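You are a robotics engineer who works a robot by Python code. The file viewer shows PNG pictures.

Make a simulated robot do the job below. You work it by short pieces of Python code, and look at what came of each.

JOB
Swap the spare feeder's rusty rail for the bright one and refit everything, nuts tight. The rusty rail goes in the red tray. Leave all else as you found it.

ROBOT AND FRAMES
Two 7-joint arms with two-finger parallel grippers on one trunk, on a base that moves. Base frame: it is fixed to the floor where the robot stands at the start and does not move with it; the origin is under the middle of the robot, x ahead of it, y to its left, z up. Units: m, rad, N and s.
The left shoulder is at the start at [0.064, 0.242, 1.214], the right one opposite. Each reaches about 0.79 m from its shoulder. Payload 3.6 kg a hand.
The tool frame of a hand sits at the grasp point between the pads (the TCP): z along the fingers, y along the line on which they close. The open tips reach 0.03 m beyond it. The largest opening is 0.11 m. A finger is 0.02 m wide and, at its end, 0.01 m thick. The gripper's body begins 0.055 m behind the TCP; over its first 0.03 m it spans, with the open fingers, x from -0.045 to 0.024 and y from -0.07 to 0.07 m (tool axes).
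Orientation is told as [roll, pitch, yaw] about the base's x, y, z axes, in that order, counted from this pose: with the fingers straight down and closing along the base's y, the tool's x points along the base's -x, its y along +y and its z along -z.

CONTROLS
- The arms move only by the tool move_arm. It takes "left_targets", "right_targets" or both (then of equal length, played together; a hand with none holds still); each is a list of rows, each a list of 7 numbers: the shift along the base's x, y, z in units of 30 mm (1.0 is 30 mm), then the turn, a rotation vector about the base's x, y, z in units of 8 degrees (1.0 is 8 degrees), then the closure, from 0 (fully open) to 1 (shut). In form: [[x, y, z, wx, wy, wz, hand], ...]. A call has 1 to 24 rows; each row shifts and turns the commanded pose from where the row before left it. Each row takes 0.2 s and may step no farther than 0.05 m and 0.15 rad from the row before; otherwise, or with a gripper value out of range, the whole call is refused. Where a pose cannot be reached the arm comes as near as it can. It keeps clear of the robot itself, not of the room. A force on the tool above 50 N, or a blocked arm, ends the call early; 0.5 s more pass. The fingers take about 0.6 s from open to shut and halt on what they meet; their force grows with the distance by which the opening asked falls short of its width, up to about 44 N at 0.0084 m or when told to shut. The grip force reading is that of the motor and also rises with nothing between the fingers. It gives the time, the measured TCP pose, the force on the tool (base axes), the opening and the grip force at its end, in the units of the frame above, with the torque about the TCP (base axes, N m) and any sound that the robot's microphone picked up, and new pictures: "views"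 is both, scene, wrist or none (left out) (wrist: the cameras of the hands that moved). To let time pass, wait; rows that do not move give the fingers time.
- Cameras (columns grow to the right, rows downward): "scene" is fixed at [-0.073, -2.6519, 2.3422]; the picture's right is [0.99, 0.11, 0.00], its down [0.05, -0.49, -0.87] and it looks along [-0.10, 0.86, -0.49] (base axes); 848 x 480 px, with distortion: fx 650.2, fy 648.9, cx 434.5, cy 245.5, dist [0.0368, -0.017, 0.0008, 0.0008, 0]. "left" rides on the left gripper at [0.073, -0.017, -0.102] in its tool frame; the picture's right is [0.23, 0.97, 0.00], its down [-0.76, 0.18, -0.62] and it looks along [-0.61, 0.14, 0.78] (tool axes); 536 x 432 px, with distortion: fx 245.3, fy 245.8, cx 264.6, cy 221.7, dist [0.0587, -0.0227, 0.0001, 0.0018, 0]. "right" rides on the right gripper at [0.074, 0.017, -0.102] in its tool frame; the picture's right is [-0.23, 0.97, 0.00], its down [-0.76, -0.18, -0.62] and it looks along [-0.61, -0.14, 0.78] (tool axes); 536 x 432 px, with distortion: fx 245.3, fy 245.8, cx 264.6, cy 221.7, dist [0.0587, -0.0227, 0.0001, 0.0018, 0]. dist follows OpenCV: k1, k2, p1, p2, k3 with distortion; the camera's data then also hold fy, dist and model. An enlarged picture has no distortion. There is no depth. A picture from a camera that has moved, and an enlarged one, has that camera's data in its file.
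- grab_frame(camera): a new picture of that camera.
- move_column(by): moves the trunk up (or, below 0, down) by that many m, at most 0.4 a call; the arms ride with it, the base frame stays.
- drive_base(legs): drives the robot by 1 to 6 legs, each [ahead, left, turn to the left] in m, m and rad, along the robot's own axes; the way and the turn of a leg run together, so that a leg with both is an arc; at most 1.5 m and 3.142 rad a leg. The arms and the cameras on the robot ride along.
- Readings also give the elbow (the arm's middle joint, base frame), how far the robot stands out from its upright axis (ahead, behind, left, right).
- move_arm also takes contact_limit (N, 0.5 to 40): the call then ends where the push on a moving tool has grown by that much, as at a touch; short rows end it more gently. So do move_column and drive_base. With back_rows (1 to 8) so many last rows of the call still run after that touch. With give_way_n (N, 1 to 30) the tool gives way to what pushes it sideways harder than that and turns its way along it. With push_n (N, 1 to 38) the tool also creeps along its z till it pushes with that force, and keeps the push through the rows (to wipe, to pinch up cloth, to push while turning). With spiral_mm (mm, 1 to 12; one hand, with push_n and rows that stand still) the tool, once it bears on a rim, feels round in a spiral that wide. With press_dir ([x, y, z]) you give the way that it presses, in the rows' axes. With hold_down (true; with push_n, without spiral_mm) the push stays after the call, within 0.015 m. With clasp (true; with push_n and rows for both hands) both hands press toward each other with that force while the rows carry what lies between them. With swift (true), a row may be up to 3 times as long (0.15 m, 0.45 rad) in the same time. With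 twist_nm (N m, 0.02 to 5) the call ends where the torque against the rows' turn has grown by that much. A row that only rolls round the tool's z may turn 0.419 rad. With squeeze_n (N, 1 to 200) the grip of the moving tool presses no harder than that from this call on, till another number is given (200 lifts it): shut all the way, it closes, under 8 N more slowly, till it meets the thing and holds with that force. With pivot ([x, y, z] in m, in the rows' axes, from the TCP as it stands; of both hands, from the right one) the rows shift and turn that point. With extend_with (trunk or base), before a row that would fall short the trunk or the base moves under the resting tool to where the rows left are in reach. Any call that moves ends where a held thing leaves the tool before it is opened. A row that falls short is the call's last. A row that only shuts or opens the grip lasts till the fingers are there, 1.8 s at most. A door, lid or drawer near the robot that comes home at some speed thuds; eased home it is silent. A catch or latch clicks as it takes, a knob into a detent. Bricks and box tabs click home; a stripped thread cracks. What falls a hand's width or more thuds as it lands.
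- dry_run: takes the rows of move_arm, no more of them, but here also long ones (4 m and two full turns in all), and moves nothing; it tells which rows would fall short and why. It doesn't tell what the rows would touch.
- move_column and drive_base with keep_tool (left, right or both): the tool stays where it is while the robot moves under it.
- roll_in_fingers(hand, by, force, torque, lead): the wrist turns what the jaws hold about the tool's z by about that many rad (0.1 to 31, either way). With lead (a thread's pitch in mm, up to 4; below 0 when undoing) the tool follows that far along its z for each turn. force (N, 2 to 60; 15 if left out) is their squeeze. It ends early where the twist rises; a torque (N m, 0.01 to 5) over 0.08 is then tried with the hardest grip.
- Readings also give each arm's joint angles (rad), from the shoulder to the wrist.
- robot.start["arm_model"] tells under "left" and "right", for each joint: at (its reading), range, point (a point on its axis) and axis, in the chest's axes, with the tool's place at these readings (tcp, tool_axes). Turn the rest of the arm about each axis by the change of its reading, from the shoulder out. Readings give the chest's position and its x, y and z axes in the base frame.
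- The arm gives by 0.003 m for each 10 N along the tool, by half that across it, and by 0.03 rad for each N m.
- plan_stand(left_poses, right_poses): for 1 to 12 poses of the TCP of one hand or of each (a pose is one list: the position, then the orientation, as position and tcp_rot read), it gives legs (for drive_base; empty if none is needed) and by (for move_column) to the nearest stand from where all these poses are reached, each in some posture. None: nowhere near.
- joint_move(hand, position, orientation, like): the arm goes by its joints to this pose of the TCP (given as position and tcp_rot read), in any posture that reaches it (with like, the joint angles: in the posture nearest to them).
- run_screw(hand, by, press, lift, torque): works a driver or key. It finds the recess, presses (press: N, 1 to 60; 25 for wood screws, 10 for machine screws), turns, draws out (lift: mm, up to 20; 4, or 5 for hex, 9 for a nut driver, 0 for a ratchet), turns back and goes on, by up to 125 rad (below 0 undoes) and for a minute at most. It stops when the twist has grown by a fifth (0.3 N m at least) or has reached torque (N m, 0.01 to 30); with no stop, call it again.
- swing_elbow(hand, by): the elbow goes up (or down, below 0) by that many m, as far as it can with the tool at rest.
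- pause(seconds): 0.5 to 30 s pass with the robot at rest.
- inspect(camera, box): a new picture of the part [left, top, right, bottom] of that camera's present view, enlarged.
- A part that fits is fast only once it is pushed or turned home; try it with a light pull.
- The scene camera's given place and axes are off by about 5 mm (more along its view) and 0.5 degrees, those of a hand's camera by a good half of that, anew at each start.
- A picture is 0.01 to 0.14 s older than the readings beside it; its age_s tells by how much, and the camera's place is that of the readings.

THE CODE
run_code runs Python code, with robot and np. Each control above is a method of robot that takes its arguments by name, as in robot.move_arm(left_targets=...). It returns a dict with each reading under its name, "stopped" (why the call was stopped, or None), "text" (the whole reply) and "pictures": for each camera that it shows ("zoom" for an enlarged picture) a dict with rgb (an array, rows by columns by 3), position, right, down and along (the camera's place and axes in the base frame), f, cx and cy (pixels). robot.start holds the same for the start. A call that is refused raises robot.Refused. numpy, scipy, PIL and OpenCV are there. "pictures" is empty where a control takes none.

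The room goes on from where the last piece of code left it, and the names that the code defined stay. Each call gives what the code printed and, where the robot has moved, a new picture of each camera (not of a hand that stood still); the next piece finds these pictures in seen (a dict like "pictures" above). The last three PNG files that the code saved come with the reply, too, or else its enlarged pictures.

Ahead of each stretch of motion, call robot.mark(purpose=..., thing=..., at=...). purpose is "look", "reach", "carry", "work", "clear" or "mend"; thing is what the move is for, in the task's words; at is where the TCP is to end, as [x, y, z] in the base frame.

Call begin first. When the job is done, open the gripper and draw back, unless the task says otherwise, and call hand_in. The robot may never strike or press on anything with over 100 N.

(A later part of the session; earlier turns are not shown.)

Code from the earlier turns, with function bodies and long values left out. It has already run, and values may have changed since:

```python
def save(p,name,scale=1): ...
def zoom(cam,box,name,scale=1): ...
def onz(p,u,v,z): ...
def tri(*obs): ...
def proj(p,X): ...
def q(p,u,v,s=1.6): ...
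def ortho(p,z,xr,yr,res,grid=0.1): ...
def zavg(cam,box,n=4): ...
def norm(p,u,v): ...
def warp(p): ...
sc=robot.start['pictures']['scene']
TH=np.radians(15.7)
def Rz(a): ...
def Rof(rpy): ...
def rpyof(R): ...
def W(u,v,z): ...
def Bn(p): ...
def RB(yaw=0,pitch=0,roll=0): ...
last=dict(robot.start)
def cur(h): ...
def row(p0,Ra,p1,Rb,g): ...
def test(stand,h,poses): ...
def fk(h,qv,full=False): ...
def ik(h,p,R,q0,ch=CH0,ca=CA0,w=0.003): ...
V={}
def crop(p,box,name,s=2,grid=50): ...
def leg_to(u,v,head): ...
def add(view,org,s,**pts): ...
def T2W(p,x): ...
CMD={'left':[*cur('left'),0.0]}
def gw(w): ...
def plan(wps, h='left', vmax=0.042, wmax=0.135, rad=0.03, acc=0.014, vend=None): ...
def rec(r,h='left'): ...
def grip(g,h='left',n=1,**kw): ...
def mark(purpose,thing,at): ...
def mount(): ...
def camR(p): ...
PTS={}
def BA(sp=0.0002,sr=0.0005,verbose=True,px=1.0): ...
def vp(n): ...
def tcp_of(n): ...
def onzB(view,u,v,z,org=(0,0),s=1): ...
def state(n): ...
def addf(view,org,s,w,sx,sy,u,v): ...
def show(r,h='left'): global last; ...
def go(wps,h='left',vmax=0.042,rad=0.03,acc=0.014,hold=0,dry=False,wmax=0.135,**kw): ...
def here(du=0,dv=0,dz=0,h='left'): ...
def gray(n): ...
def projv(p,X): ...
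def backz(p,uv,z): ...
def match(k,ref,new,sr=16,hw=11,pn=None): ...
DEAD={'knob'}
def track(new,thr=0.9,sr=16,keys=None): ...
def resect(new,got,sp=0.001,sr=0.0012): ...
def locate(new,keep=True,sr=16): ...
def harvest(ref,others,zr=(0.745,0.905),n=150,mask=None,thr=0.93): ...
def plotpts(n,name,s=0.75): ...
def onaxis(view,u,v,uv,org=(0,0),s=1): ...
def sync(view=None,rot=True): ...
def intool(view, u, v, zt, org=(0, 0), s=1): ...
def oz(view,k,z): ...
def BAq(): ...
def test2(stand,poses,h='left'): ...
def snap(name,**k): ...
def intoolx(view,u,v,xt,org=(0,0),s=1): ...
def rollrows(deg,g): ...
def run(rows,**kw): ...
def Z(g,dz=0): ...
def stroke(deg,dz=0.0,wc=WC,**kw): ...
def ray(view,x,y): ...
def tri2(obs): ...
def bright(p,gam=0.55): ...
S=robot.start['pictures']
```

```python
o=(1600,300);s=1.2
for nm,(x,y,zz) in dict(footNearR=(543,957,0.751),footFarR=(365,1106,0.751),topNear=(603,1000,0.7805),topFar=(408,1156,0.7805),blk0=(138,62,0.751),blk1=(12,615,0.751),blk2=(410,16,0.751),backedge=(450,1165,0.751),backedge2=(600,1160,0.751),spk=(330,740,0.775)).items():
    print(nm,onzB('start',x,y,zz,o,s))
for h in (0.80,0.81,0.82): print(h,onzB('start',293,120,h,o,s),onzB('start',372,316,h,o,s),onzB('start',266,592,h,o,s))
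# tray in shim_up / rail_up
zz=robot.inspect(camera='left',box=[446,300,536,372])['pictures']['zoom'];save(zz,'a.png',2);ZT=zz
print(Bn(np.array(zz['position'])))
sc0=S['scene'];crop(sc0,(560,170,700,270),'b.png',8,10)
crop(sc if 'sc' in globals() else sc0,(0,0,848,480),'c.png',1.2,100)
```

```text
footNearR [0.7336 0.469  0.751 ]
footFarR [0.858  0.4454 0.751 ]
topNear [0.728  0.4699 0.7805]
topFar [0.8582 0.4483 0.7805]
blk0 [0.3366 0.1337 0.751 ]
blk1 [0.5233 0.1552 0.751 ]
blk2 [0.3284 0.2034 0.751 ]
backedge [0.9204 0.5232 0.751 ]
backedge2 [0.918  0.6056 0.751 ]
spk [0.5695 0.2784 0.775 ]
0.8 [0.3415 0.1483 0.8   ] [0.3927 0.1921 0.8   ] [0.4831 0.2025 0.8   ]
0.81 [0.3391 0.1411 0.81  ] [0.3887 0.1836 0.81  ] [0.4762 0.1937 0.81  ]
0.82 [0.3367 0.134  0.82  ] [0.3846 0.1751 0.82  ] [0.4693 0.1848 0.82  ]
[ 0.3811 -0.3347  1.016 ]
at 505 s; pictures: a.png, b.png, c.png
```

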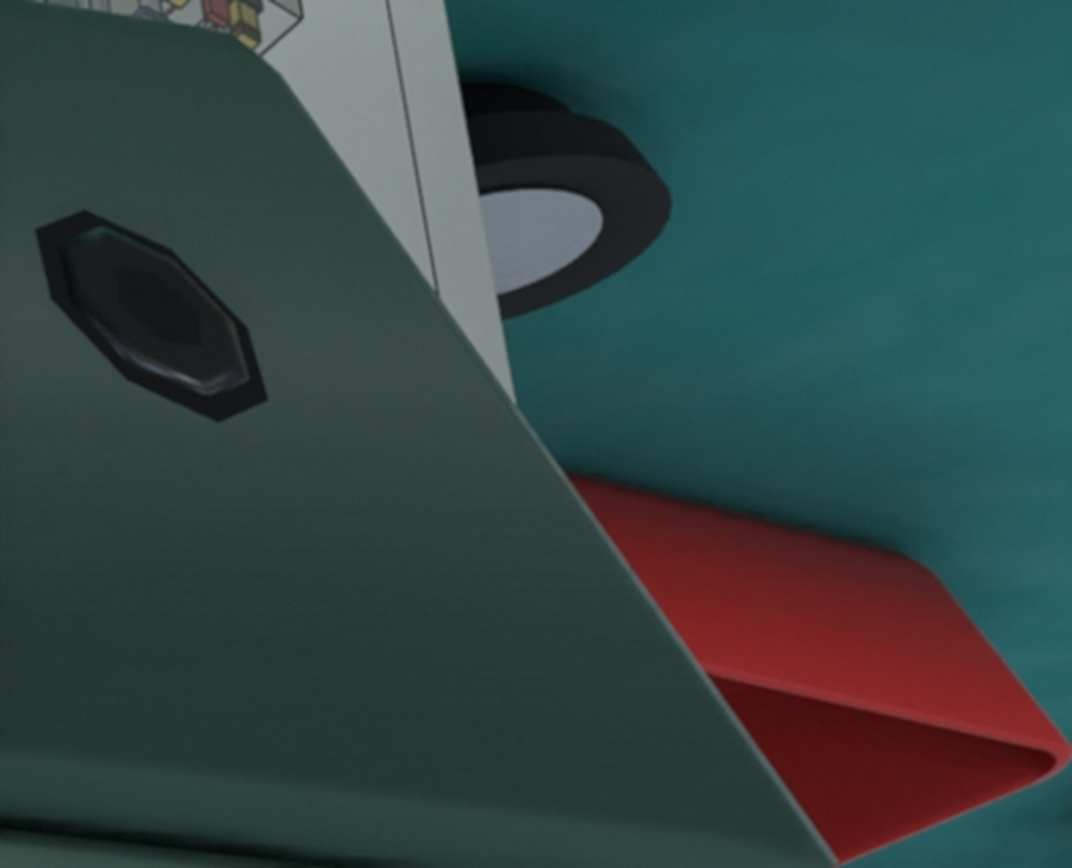

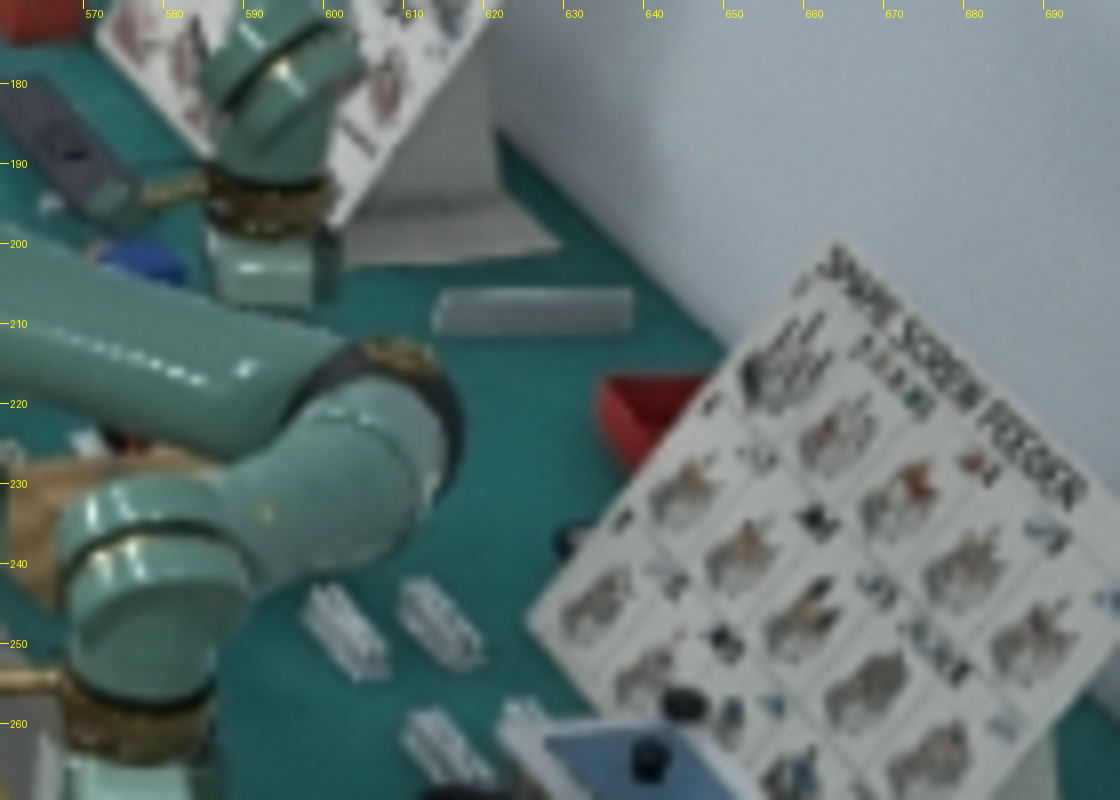

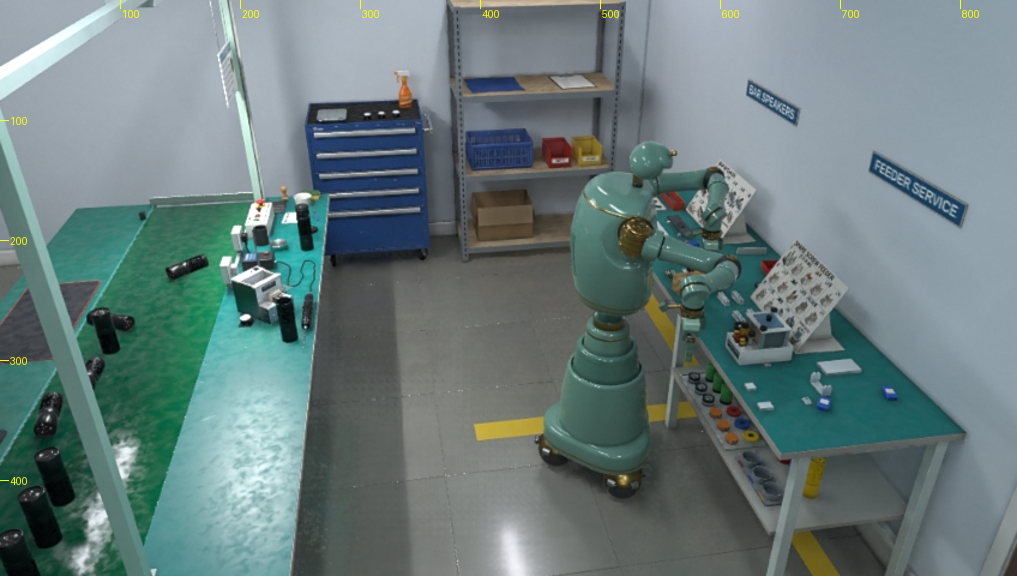

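```python
def Bz_(p,x,y,z): return Bn(onz(p,x,y,z))
print('tray bottom corner',Bz_(ZT,920/2,562/2,0.751),Bz_(ZT,575/2,474/2,0.751))
X,e=tri((ZT,1066/2,755/2),(sc0,634.3,216.8));print('tray top corner',Bn(X),e)
zt=Bn(X)[2]
print('rim',Bz_(ZT,710/2,670/2,zt),Bz_(ZT,840/2,862/2,zt),Bz_(sc0,648,216.5,zt))
print('wheel',Bz_(ZT,520/2,235/2,0.775),Bz_(ZT,670/2,205/2,0.775))
def near_axis(p,x,y,uv):
    o,d=ray(p,x,y);c=W(uv[0],uv[1],0);t=((c-o)[:2]@d[:2])/(d[:2]@d[:2]);return Bn(o+t*d)
print('blue top',near_axis(sc0,577,201,(0.389,0.184)))
print('rail',Bz_(sc0,614,211,0.751),Bz_(sc0,638.5,211.3,0.751),Bz_(sc0,615,206,0.7805),Bz_(sc0,638.3,205.8,0.7805))
print('sheet BL',Bz_(sc0,625.5,247,0.751));
for u_ in (0.72,0.76,0.80): print('sheet TL', [Bz_(sc0,664,199,z_) for z_ in (0.95,0.98,1.0,1.02)]);break
print('bar sheet BR',Bz_(sc0,594,206,0.751),'its foot',Bz_(sc0,629.5,200,0.751),Bz_(sc0,603,203,0.751))
print(robot.start['arm_model']['left'])
print(robot.start['chest position'],robot.start['chest axes'],robot.start['trunk travel left (down, up)'],robot.start['stands out'])
```

```text
tray bottom corner [0.7956 0.3463 0.751 ] [0.7827 0.2593 0.751 ]
tray top corner [0.6976 0.2025 0.8376] [0.0099, 0.0099]
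rim [0.6906 0.1222 0.8376] [0.7363 0.1884 0.8376] [0.7619 0.2048 0.8376]
wheel [0.6888 0.1427 0.775 ] [0.6771 0.1576 0.775 ]
blue top [0.3684 0.1927 0.9616]
rail [0.6988 0.4549 0.751 ] [0.8281 0.4296 0.751 ] [0.7009 0.4563 0.7805] [0.826  0.4379 0.7805]
sheet BL [0.5956 0.0688 0.751 ]
sheet TL [array([0.8081, 0.1668, 0.95  ]), array([0.7737, 0.1086, 0.98  ]), array([0.7507, 0.0698, 1.    ]), array([0.7278, 0.0311, 1.02  ])]
bar sheet BR [0.6149 0.5319 0.751 ] its foot [0.84   0.5724 0.751 ] [0.6785 0.56   0.751 ]
{'at': [1.78757, 0.27349, -1.67499, 2.03313, 2.16107, -1.75894, 2.29668], 'range': [[-1.15192, 2.96706], [-0.40143, 2.56563], [-2.56563, 2.56563], [0.03491, 2.51327], [-2.86234, 2.86234], [-2.86234, 2.86234], [-3.00197, 3.00197]], 'point': [[0.0194, 0.1739, 0.0002], [0.0194, 0.2419, 0.0002], [0.1074, 0.2672, 0.0196], [0.321, 0.2983, 0.0636], [0.3341, 0.2028, 0.0563], [0.3019, 0.0113, 0.0306], [0.3086, 0.0113, -0.024]], 'axis': [[0.0, -1.0, 0.0001], [-0.2155, 0.0001, 0.9765], [-0.9402, -0.2701, -0.2074], [0.1869, 0.1, -0.9773], [0.1646, 0.9776, 0.1315], [-0.7045, 0.5742, 0.4172], [-0.1226, -0.0004, 0.9925]], 'slides': [False, False, False, False, False, False, False], 'tcp': [0.3252, 0.0114, -0.158], 'tool_axes': [[-0.9925, -0.0007, -0.1226], [-0.0008, 1.0, 0.0003], [0.1226, 0.0004, -0.9925]]}
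[0.0453, 0.0008, 1.2161] [[0.9924, 0.0, -0.1228], [0.0, 1.0, 0.0002], [0.1228, -0.0001, 0.9924]] [-0.329, 0.434] [0.438, 0.277, 0.357, 0.626]
at 505 s; pictures: none, as the robot has not moved
```

```python
for h in (0.78,0.79,0.80): print(h,Bz_(ZT,1066/2,755/2,h),Bz_(ZT,710/2,670/2,h),Bz_(ZT,840/2,862/2,h))
def P6(u,v,z,yaw,pitch=0): return [*map(float,W(u,v,z)),*map(float,rpyof(RB(yaw,pitch)))]
def endstand(res):
    x,y,h=last['robot x, y, heading']
    for a,b,th in res['legs']:
        Vm=np.eye(2) if abs(th)<1e-6 else np.array([[np.sin(th),-(1-np.cos(th))],[1-np.cos(th),np.sin(th)]])/th
        d=Rz(h)[:2,:2]@Vm@[a,b];x+=d[0];y+=d[1];h+=th
    return Bn(np.array([x,y,0]))[:2],np.degrees(h-TH)
for poses in ([P6(0.79,0.46,0.792,-10)],[P6(0.79,0.46,0.792,-10),P6(0.83,0.27,0.80,-98)],[P6(0.79,0.46,0.792,-10),P6(0.83,0.27,0.80,82)],[P6(0.79,0.46,0.792,-10),P6(0.83,0.27,0.80,-98),P6(0.83,0.27,0.88,-98),P6(0.79,0.46,0.88,-10)]):
    r=robot.plan_stand(left_poses=poses);print(r['text']);
    if r.get('legs') is not None: print(endstand(r),r['by'])
zb=zoom('scene',[460,360,640,480],'a.png',1.5)
```

```text
0.78 [0.8037 0.3583 0.78  ] [0.7905 0.2697 0.78  ] [0.851  0.3573 0.78  ]
0.79 [0.7858 0.3289 0.79  ] [0.7732 0.2441 0.79  ] [0.8311 0.3279 0.79  ]
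0.8 [0.7679 0.2995 0.8   ] [0.7558 0.2185 0.8   ] [0.8112 0.2986 0.8   ]
legs: [[-0.075, 0.75, 0.0], [0.0, 0.0, -0.262]]
by: -0.2
(array([0.0904, 0.2738]), np.float64(-22.804676659622206)) -0.2
legs: [[-0.075, 0.675, 0.0], [0.0, 0.0, -0.524]]
by: -0.2
(array([0.0802, 0.1995]), np.float64(-37.816170892049776)) -0.2
legs: [[-0.075, 0.675, 0.0], [0.0, 0.0, -0.524]]
by: -0.2
(array([0.0802, 0.1995]), np.float64(-37.816170892049776)) -0.2
legs: [[-0.075, 0.675, 0.0], [0.0, 0.0, -0.524]]
by: -0.2
(array([0.0802, 0.1995]), np.float64(-37.816170892049776)) -0.2
at 505 s; pictures: scene, a.png
```

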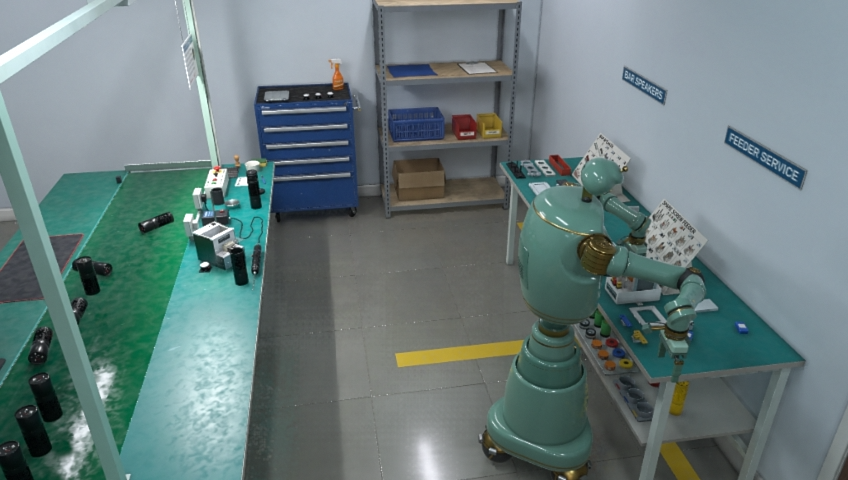

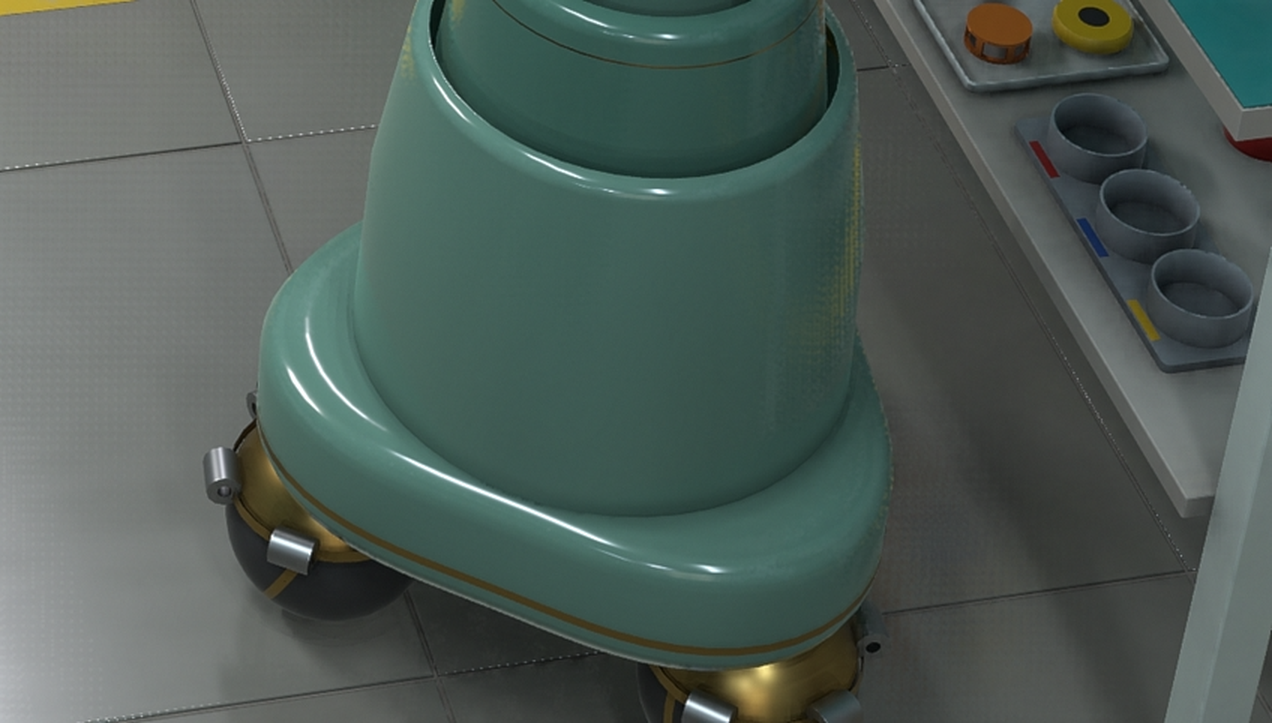

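```python
zb2=zoom('scene',[540,280,820,480],'a.png',1.5)
print(zb2['rgb'].shape)
print('mid leg foot',Bz_(sc0,559,355,0))
print('wheels now',Bz_(zb,320/1.5,560/1.5,0.08),Bz_(zb,750/1.5,720/1.5,0.08),'base',Bn(np.array([*last['robot x, y, heading'][:2],0])))
for h in (0.2,0.25,0.3,0.35): print(h,Bz_(zb,1180/1.5,497/1.5,h),Bz_(zb,880/1.5,0,h))
print('bench corner',Bz_(zb,1240/1.5,108/1.5,0.751))
print('skirt',[Bz_(zb,890/1.5,480/1.5,h) for h in (0.18,0.22)],[Bz_(zb,260/1.5,360/1.5,h) for h in (0.18,0.22)])
crop(sc0,(500,240,720,440),'b.png',5,20)
```

```text
(482, 848, 3)
mid leg foot [0.3719 0.197  0.    ]
wheels now [-0.1672 -0.5112  0.08  ] [ 0.0997 -0.706   0.08  ] base [ 0.063  -0.4794  0.    ]
0.2 [ 0.4265 -0.6622  0.2   ] [ 0.4173 -0.0978  0.2   ]
0.25 [ 0.3982 -0.7059  0.25  ] [ 0.3892 -0.1546  0.25  ]
0.3 [ 0.3698 -0.7495  0.3   ] [ 0.3611 -0.2115  0.3   ]
0.35 [ 0.3415 -0.7932  0.35  ] [ 0.333  -0.2683  0.35  ]
bench corner [ 0.2849 -0.8561  0.751 ]
skirt [array([ 0.2356, -0.5946,  0.18  ]), array([ 0.2167, -0.6305,  0.22  ])] [array([-0.1911, -0.4014,  0.18  ]), array([-0.2022, -0.4408,  0.22  ])]
at 505 s; pictures: a.png, b.png
```

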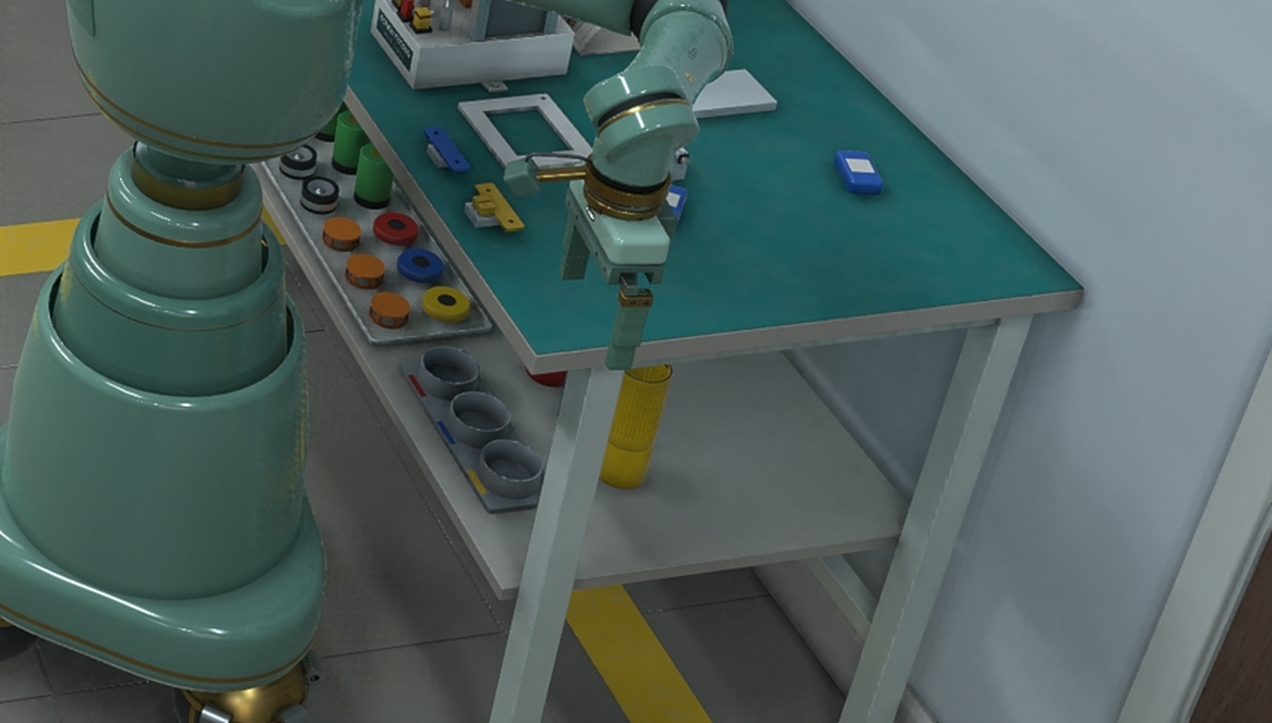

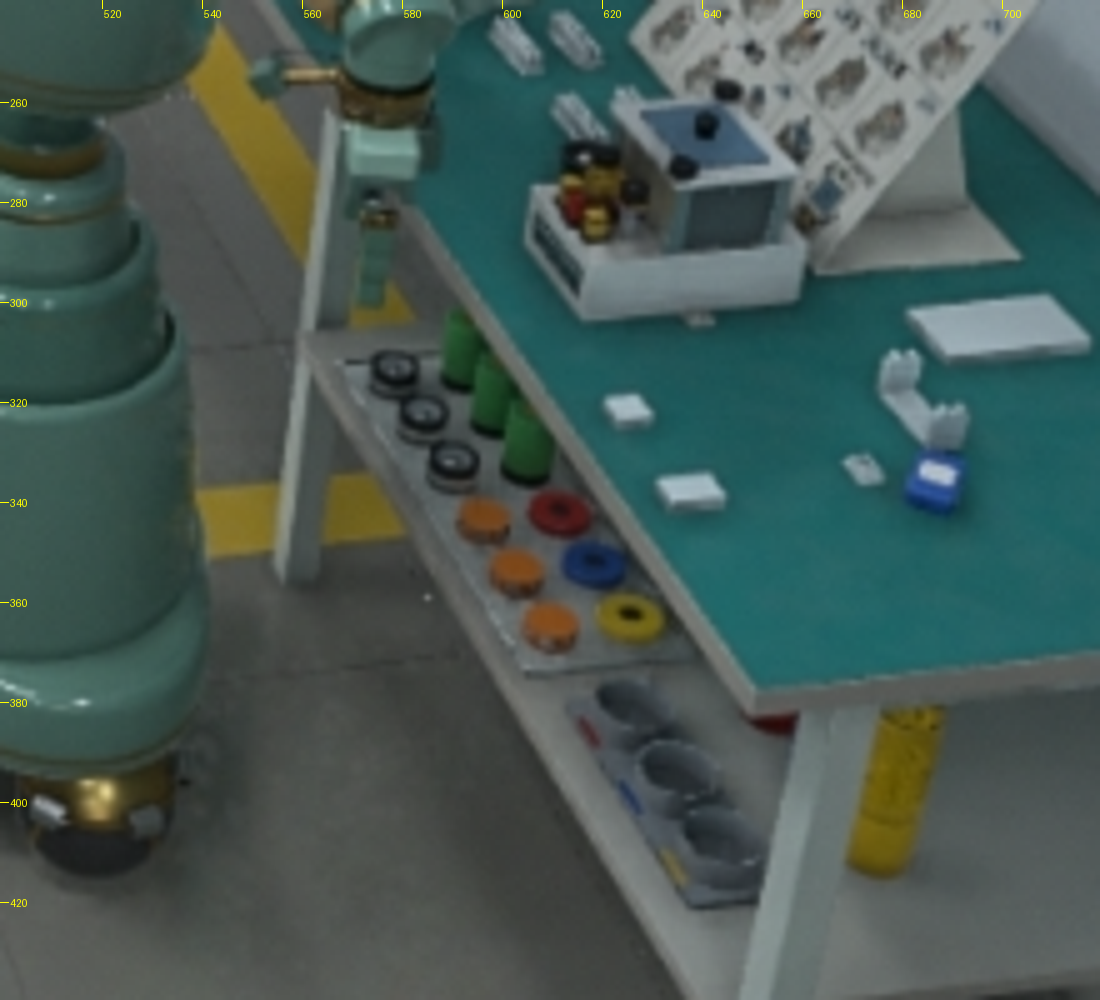

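```python
for u_ in (0.86,0.9,0.95):
    r=robot.plan_stand(left_poses=[P6(u_,0.30,0.80,-98)]);print(u_,r['text'].replace('\n',' '))
    if r.get('legs') is not None: print('   ',endstand(r))
for st in [(0.06,0.27,-45),(0.06,0.29,-55),(0.055,0.30,-60)]:
    print(st,test2(st,[(0.60,0.30,1.05,-60),(0.825,0.27,0.90,-98),(0.825,0.27,0.795,-98),(0.825,0.27,0.86,-98),(0.79,0.46,0.86,-10),(0.79,0.46,0.79,-10)]))
```

```text
0.86 legs: [[0.0, 0.525, 0.0], [0.0, 0.0, -0.524]] by: -0.1
    (array([0.1342, 0.0407]), np.float64(-37.816170892049776))
0.9 legs: [[0.0, 0.975, 0.0], [0.0, 0.0, -1.047]] by: -0.1
    (array([0.1952, 0.4866]), np.float64(-67.78186357739182))
0.95 legs: [[0.0, 0.975, 0.0], [0.0, 0.0, -1.047]] by: -0.1
    (array([0.1952, 0.4866]), np.float64(-67.78186357739182))
(0.06, 0.27, -45) left hand would fall short: row 3 (row 3: the arm is stretched; short by 0.019 m and 0.0 rad; another posture of the arm reaches the last pose; with extend_with the robot looks for a place from which the rows are in reach)
(0.06, 0.29, -55) every row is in reach
(0.055, 0.3, -60) every row is in reach
at 505 s; pictures: scene
```

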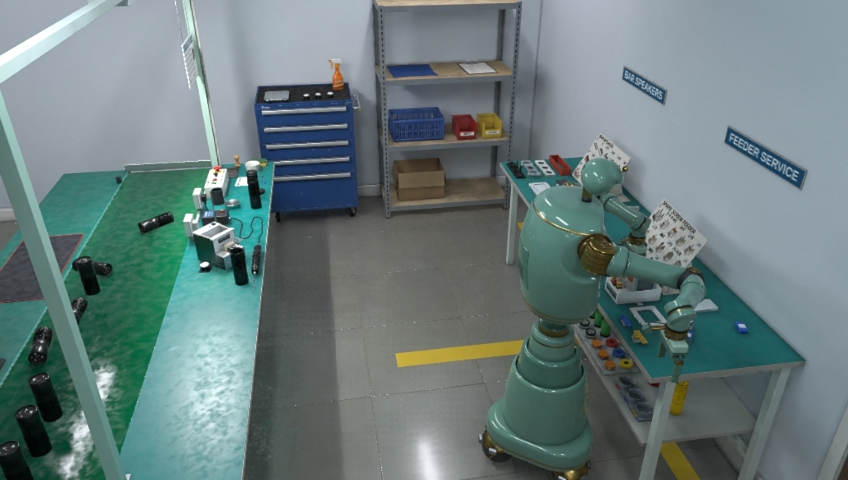

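```python
for h in (0.8145,0.8165,0.8185,0.8205): print(h,onzB('s35',639,298,h,(600,200),1.2),onzB('s35',513,762,h,(600,200),1.2))
mark('carry','rusty rail',(0.825,0.27,0.795))
r=go([((0.453,-0.3182,0.96),None,None),((0.45,-0.30,1.08),None,None)],vmax=0.035)
print(last['left_elbow'],last['stands out'])
lg=leg_to(0.055,0.30,TH+np.radians(-58));print(lg)
r=robot.drive_base(legs=[lg]);show(r);rec(r);sync();CMD['left'][2]=1.0
x,y,h=last['robot x, y, heading'];print(Bn(np.array([x,y,0])),np.degrees(h-TH),Bn(np.array(last['left_elbow'])))
snap('t1',box=(0,0,536,432));save(V['t1'],'a.png',0.6)
```

```text
0.8145 [ 0.4201 -0.3163  0.8145] [ 0.5011 -0.3162  0.8145]
0.8165 [ 0.4196 -0.3165  0.8165] [ 0.4997 -0.3165  0.8165]
0.8185 [ 0.4191 -0.3168  0.8185] [ 0.4983 -0.3167  0.8185]
0.8205 [ 0.4186 -0.317   0.8205] [ 0.4969 -0.317   0.8205]
t 506.9 stop None uvz [ 0.45   -0.2976  1.0786] rpy [0.06 0.   0.46] F [ 0.5  0.4 -2.7] T [ 0.05 -0.02 -0.01] w 0.0095 g 43.5
[0.3672, 0.0765, 1.2113] [0.437, 0.285, 0.564, 0.626]
[-0.4441662500202916, 0.6714781170501639, -0.8762742735936014]
t 512.5 stop None uvz [0.4452 0.1314 1.0784] rpy [  0.06   0.   -48.87] F [-0.3 -0.2 -2.6] T [0.04 0.02 0.01] w 0.0095 g 43.9
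    cut short: leg 1
[0.0524 0.3042 0.    ] -57.35403170601084 [0.6015 0.3668 1.2098]
at 513 s; pictures: scene, right, left, a.png
```

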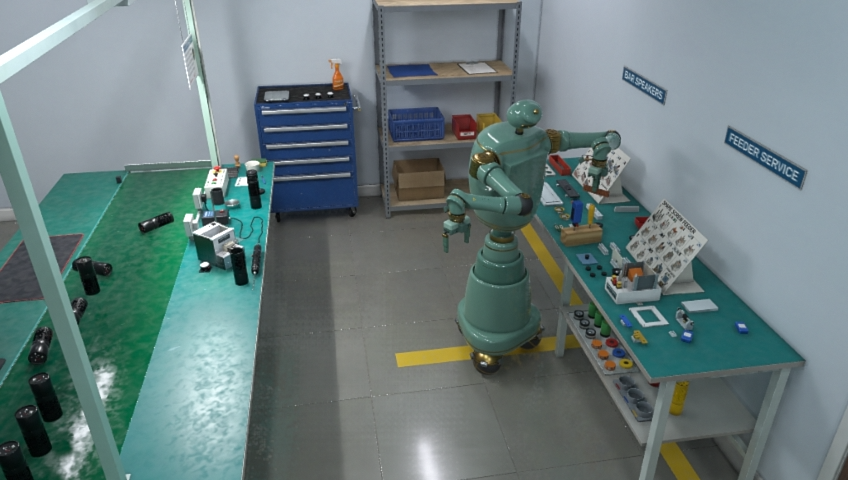

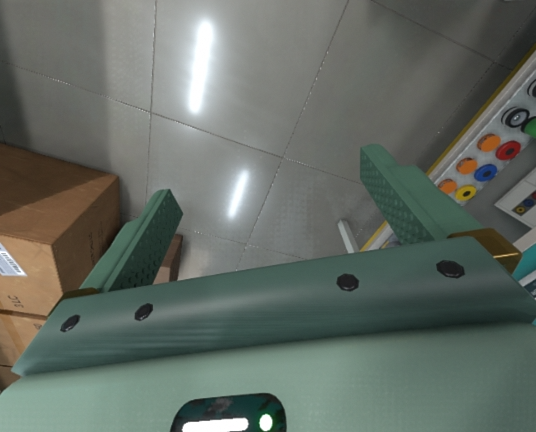

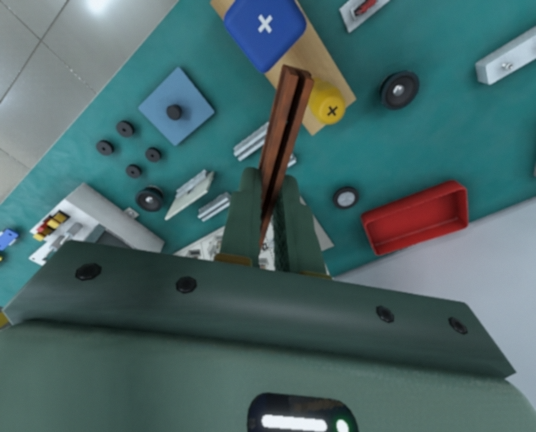

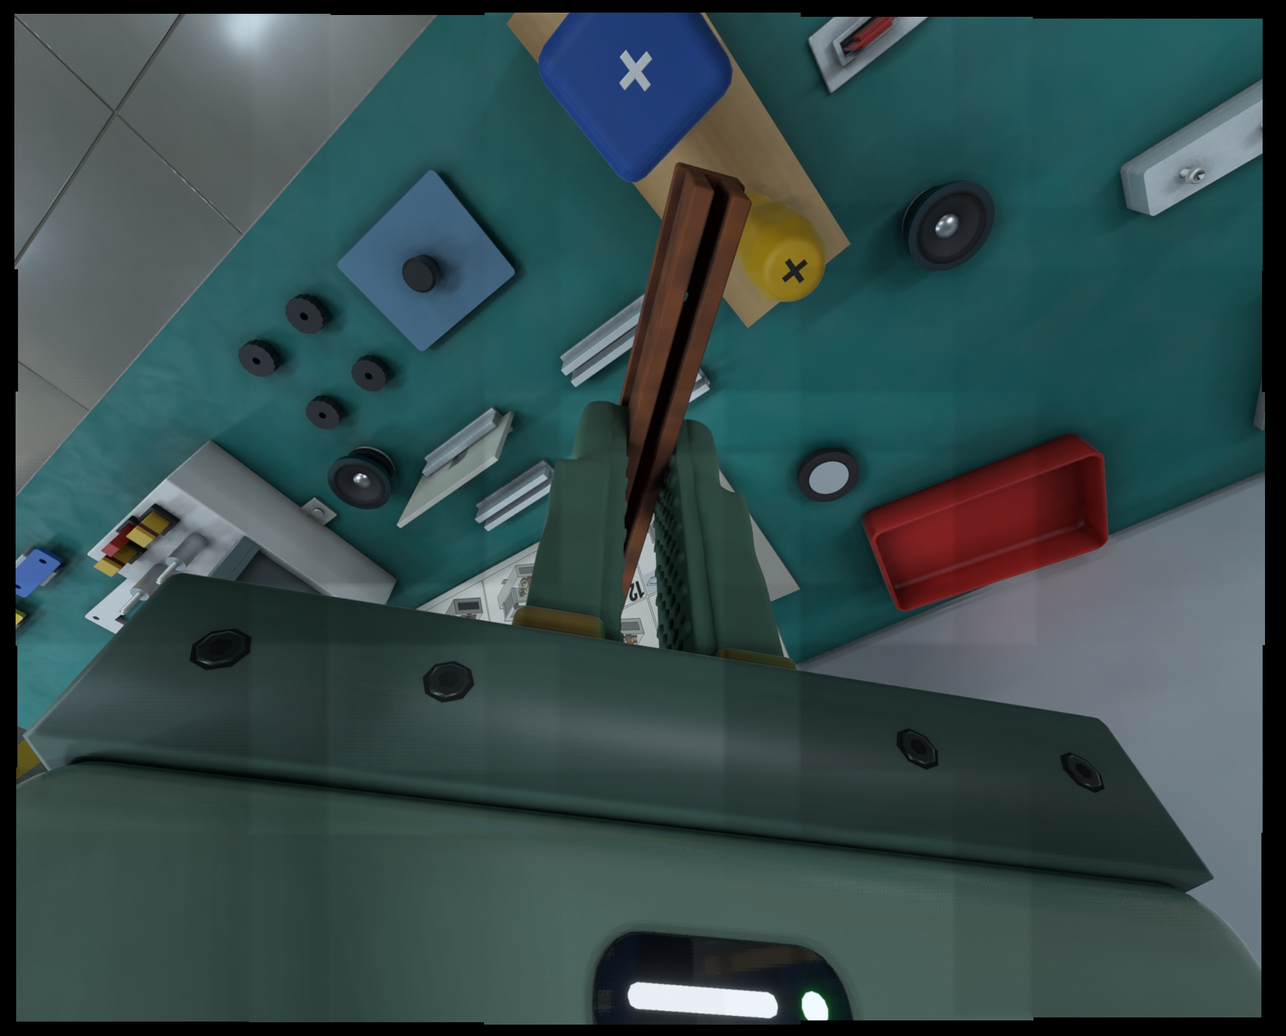

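```python
print(r['text'])
try: locate('t1',sr=30)
except Exception as e: print(e)
crop(V['t1'],(1300,650,1950,1150),'a.png',2,50)
zs=zoom('scene',[570,140,710,240],'b.png',1.6)
```

```text
time: 512.5
left_position: [0.393, 0.247, 1.0784]
left_tcp_rot: [0.001, 0.0, -0.579]
left_ft_force: [-0.2, -0.3, -2.6]
left_wrist_torque: [0.03, 0.03, 0.01]
left_width: 0.0095
left_grip_force: 43.9
left_joint angles: [1.625, 1.044, -1.293, 2.299, 2.464, -2.192, 2.178]
left_elbow: [0.4798, 0.5159, 1.2098]
right_position: [-0.2283, -0.2624, 1.0165]
right_tcp_rot: [-0.001, 0.001, -0.725]
right_ft_force: [-0.4, -1.2, 0.3]
right_wrist_torque: [-0.05, 0.0, 0.0]
right_width: 0.1101
right_grip_force: 0.1
right_joint angles: [1.478, 0.108, 1.48, 2.073, 0.92, 2.213, 0.199]
right_elbow: [0.0351, -0.1651, 1.1524]
trunk travel left (down, up): [-0.331, 0.432]
robot x, y, heading: [-0.0319, 0.307, -0.727]
stands out: [0.438, 0.285, 0.564, 0.626]
chest position: [-0.0, 0.2774, 1.2189]
chest axes: [[0.7425, -0.6587, -0.1216], [0.6637, 0.748, 0.0002], [0.0908, -0.0808, 0.9926]]
cut short: leg 1
t1 n 9 / 10 rms 1.05 corr [-0.3  0.2  0.1 -0.2  0.  -0.5]
t1 tcp [0.4456 0.1315 1.0787] rpy [  0.09   0.05 -48.9 ] tip [0.4457 0.1316 1.0503] cmd [0.4456 0.1313 1.0785] [  0.08   0.03 -48.87]
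at 513 s; pictures: a.png, b.png
```

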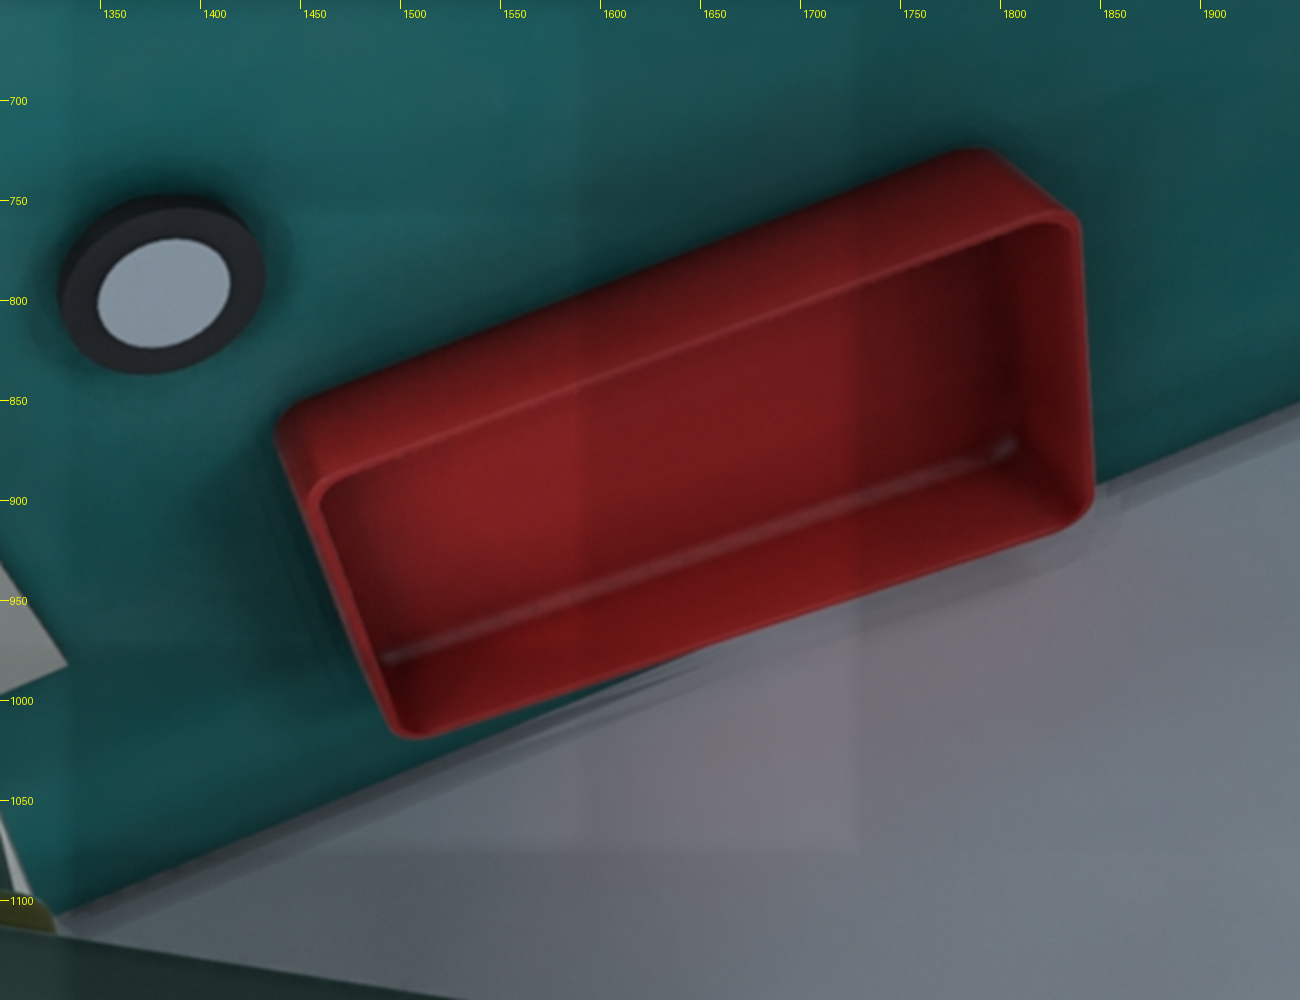

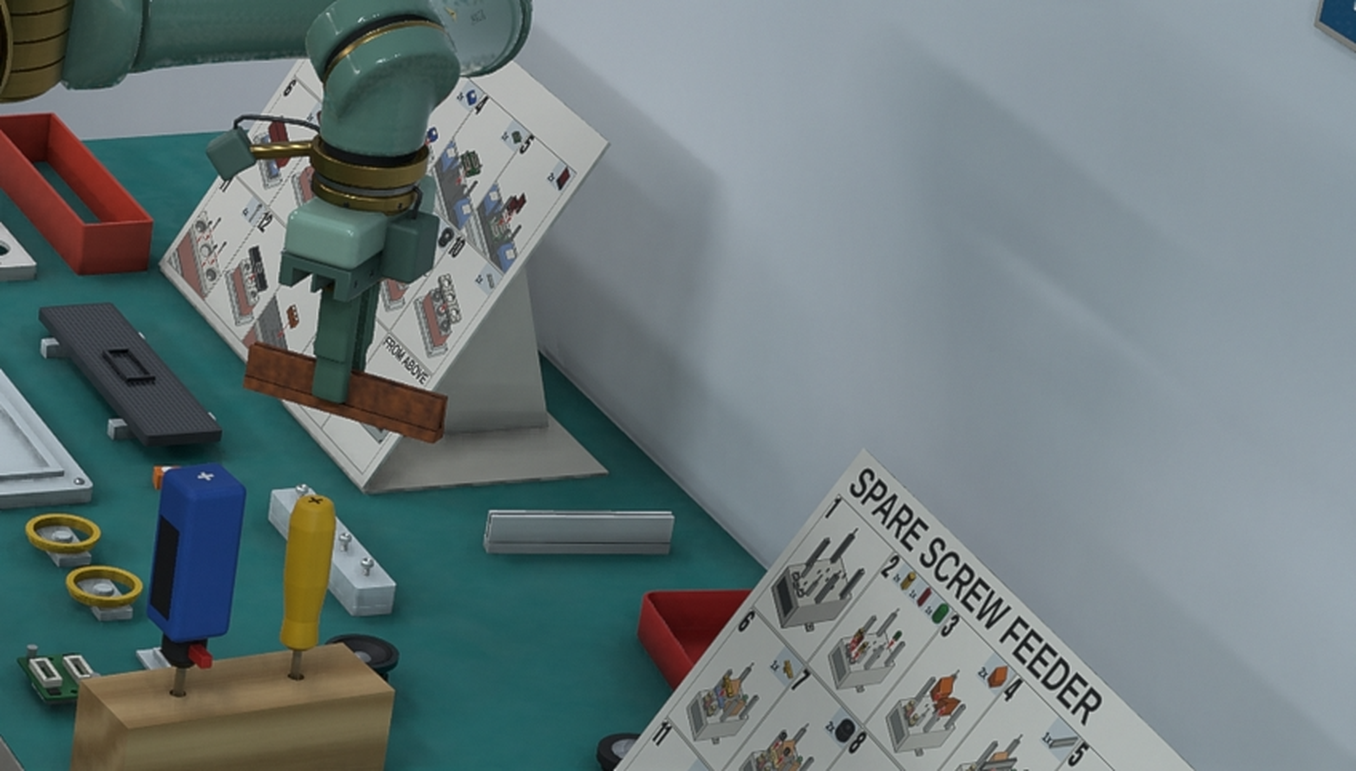

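```python
o=(1300,650);s=2
print('bottom',onzB('t1',268,414,0.751,o,s),onzB('t1',985,138,0.751,o,s))
for h in (0.781,0.786): print(h,[onzB('t1',x,y,h,o,s) for x,y in ((303,487),(1080,197),(1097,522),(398,747))])
print('back edge',onzB('t1',60,915,0.751,o,s),onzB('t1',1290,406,0.751,o,s))
ZS=zs
def zp(x,y): return (ZS,x/1.6,y/1.6)
for nm,a,b in (('blue',(635/0.6,70/0.6),(205,476)),('yellow',(794/0.6,270/0.6),(315,499))):
    X,e=tri((vp('t1'),*a),zp(*b));print(nm,Bn(X),e)
off=np.array([0.7336,0.469,0.751])-Bz_(ZS,488/1.6,553/1.6,0.751);print('off',off)
print('rail far',Bz_(ZS,668/1.6,553/1.6,0.751)+off)
print('bar sheet BR',Bz_(ZS,367/1.6,492/1.6,0.751)+off,'BL',Bz_(ZS,160/1.6,265/1.6,0.751)+off,'foot',Bz_(ZS,608/1.6,473/1.6,0.751)+off)
for h in (0.98,1.0,1.02): print(h,'barTR',Bz_(ZS,609/1.6,146/1.6,h)+off,'feederTL',Bz_(ZS,864/1.6,449/1.6,h)+off)
```

```text
bottom [0.7616 0.1525 0.751 ] [0.7836 0.328  0.751 ]
0.781 [array([0.7629, 0.1521, 0.781 ]), array([0.7852, 0.3319, 0.781 ]), array([0.896 , 0.3175, 0.781 ]), array([0.8719, 0.1375, 0.781 ])]
0.786 [array([0.7582, 0.1524, 0.786 ]), array([0.7802, 0.33  , 0.786 ]), array([0.8896, 0.3158, 0.786 ]), array([0.8658, 0.1379, 0.786 ])]
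back edge [0.9217 0.0124 0.751 ] [0.9198 0.3779 0.751 ]
blue [0.3762 0.1767 0.9633] [0.0092, 0.0092]
yellow [0.4591 0.1898 0.9381] [0.0107, 0.0107]
off [0.0342 0.0236 0.    ]
rail far [0.8595 0.4482 0.751 ]
bar sheet BR [0.6865 0.577  0.751 ] BL [0.6808 0.9976 0.751 ] foot [0.8725 0.5784 0.751 ]
0.98 barTR [0.8675 0.6462 0.98  ] feederTL [0.8128 0.1406 0.98  ]
1.0 barTR [0.8437 0.5999 1.    ] feederTL [0.7898 0.1017 1.    ]
1.02 barTR [0.8199 0.5535 1.02  ] feederTL [0.7668 0.0628 1.02  ]
at 513 s; pictures: none, as the robot has not moved
```

```python
for u_,v_ in ((0.82,0.245),(0.812,0.25),(0.805,0.255)):
    p,R=cur('left');rows=[]
    for (u,v,z,yaw) in [(0.65,0.22,1.04,-80),(u_-0.005,v_,0.92,-97),(u_,v_,0.83,-97),(u_,v_,0.793,-97)]:
        p1,R1=W(u,v,z),RB(yaw);rows.append(row(p,R,p1,R1,1));p,R=p1,R1
    print(u_,robot.dry_run(left_targets=rows)['text'])
```

```text
0.82 every row is in reach
0.812 every row is in reach
0.805 every row is in reach
at 513 s; pictures: scene
```

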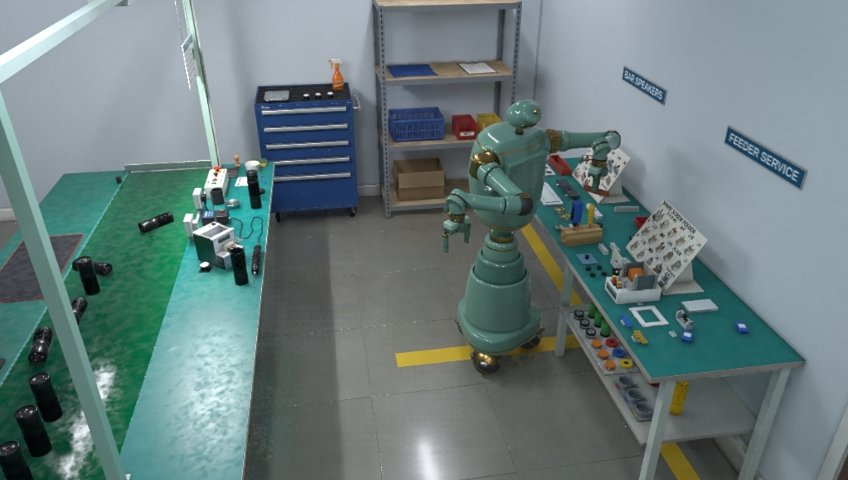

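```python
mark('carry','rusty rail',(0.814,0.248,0.795))
r=go([((0.62,0.215,1.06),RB(-76),None),((0.805,0.25,0.95),RB(-97),None),((0.814,0.248,0.825),None,None)],vmax=0.04,rad=0.06,hold=1)
print(Bn(np.array(last['left_elbow'])),last['left_joint angles'])
snap('t2');state('t2');save(V['t2'],'a.png',0.6)
```

```text
t 516.1 stop None uvz [0.8145 0.2468 0.822 ] rpy [ -0.11   0.11 -96.89] F [-0.9  0.4 -1.5] T [ 0.    0.01 -0.01] w 0.0095 g 44.0
[0.5819 0.3956 1.1047] [0.986, 1.028, -1.056, 0.77, 1.836, -1.485, -0.586]
t2 tcp [0.8149 0.248  0.8225] rpy [ -0.06   0.17 -96.92] tip [0.8149 0.248  0.7941] cmd [0.814 0.248 0.825] [  0.   0. -97.]
at 516 s; pictures: scene, left, a.png
```

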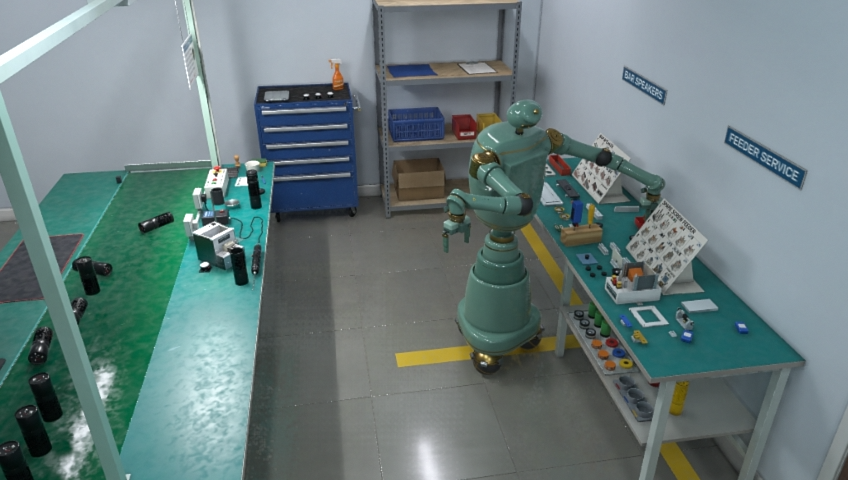

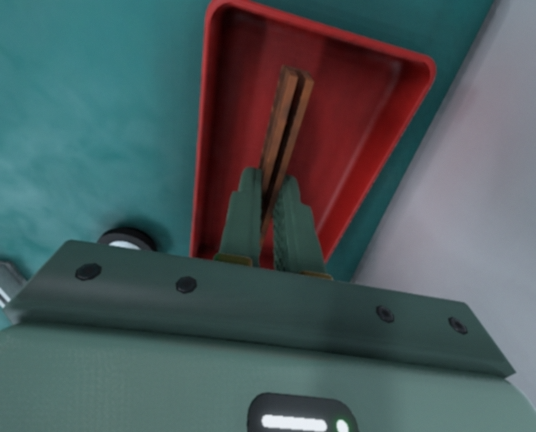

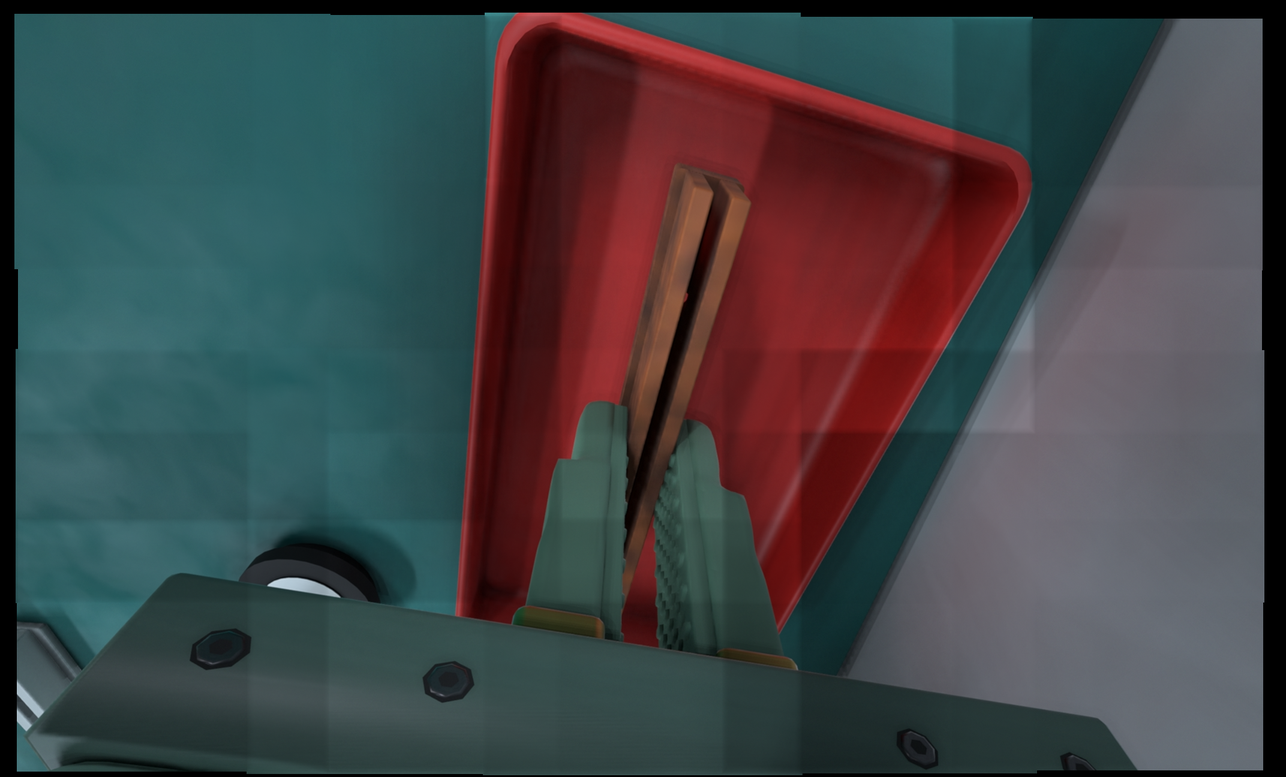

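```python
r=go([((0.814,0.247,0.791),None,None)],vmax=0.005,acc=0.003,contact_limit=4,hold=2)
snap('rusty_down');state('rusty_down');save(V['rusty_down'],'a.png',0.5)
```

```text
t 518.2 stop stopped in row 8 (left hand): the force on the tool changed by as much as was asked; the commanded pose now lies on the row's line, as far along as the tool got uvz [0.8132 0.2462 0.7953] rpy [  0.     0.   -96.89] F [-0.2 -0.7 -1.1] T [-0.06  0.03  0.02] w 0.0095 g 44.6
    stopped in row 8 (left hand): the force on the tool changed by as much as was asked; the commanded pose now lies on the row's line, as far along as the tool got
rusty_down tcp [0.8152 0.2477 0.7953] rpy [ -0.12   0.05 -96.93] tip [0.8151 0.2478 0.7669] cmd [0.814  0.2471 0.7953] [  0.   0. -97.]
at 518 s; pictures: scene, left, a.png
```

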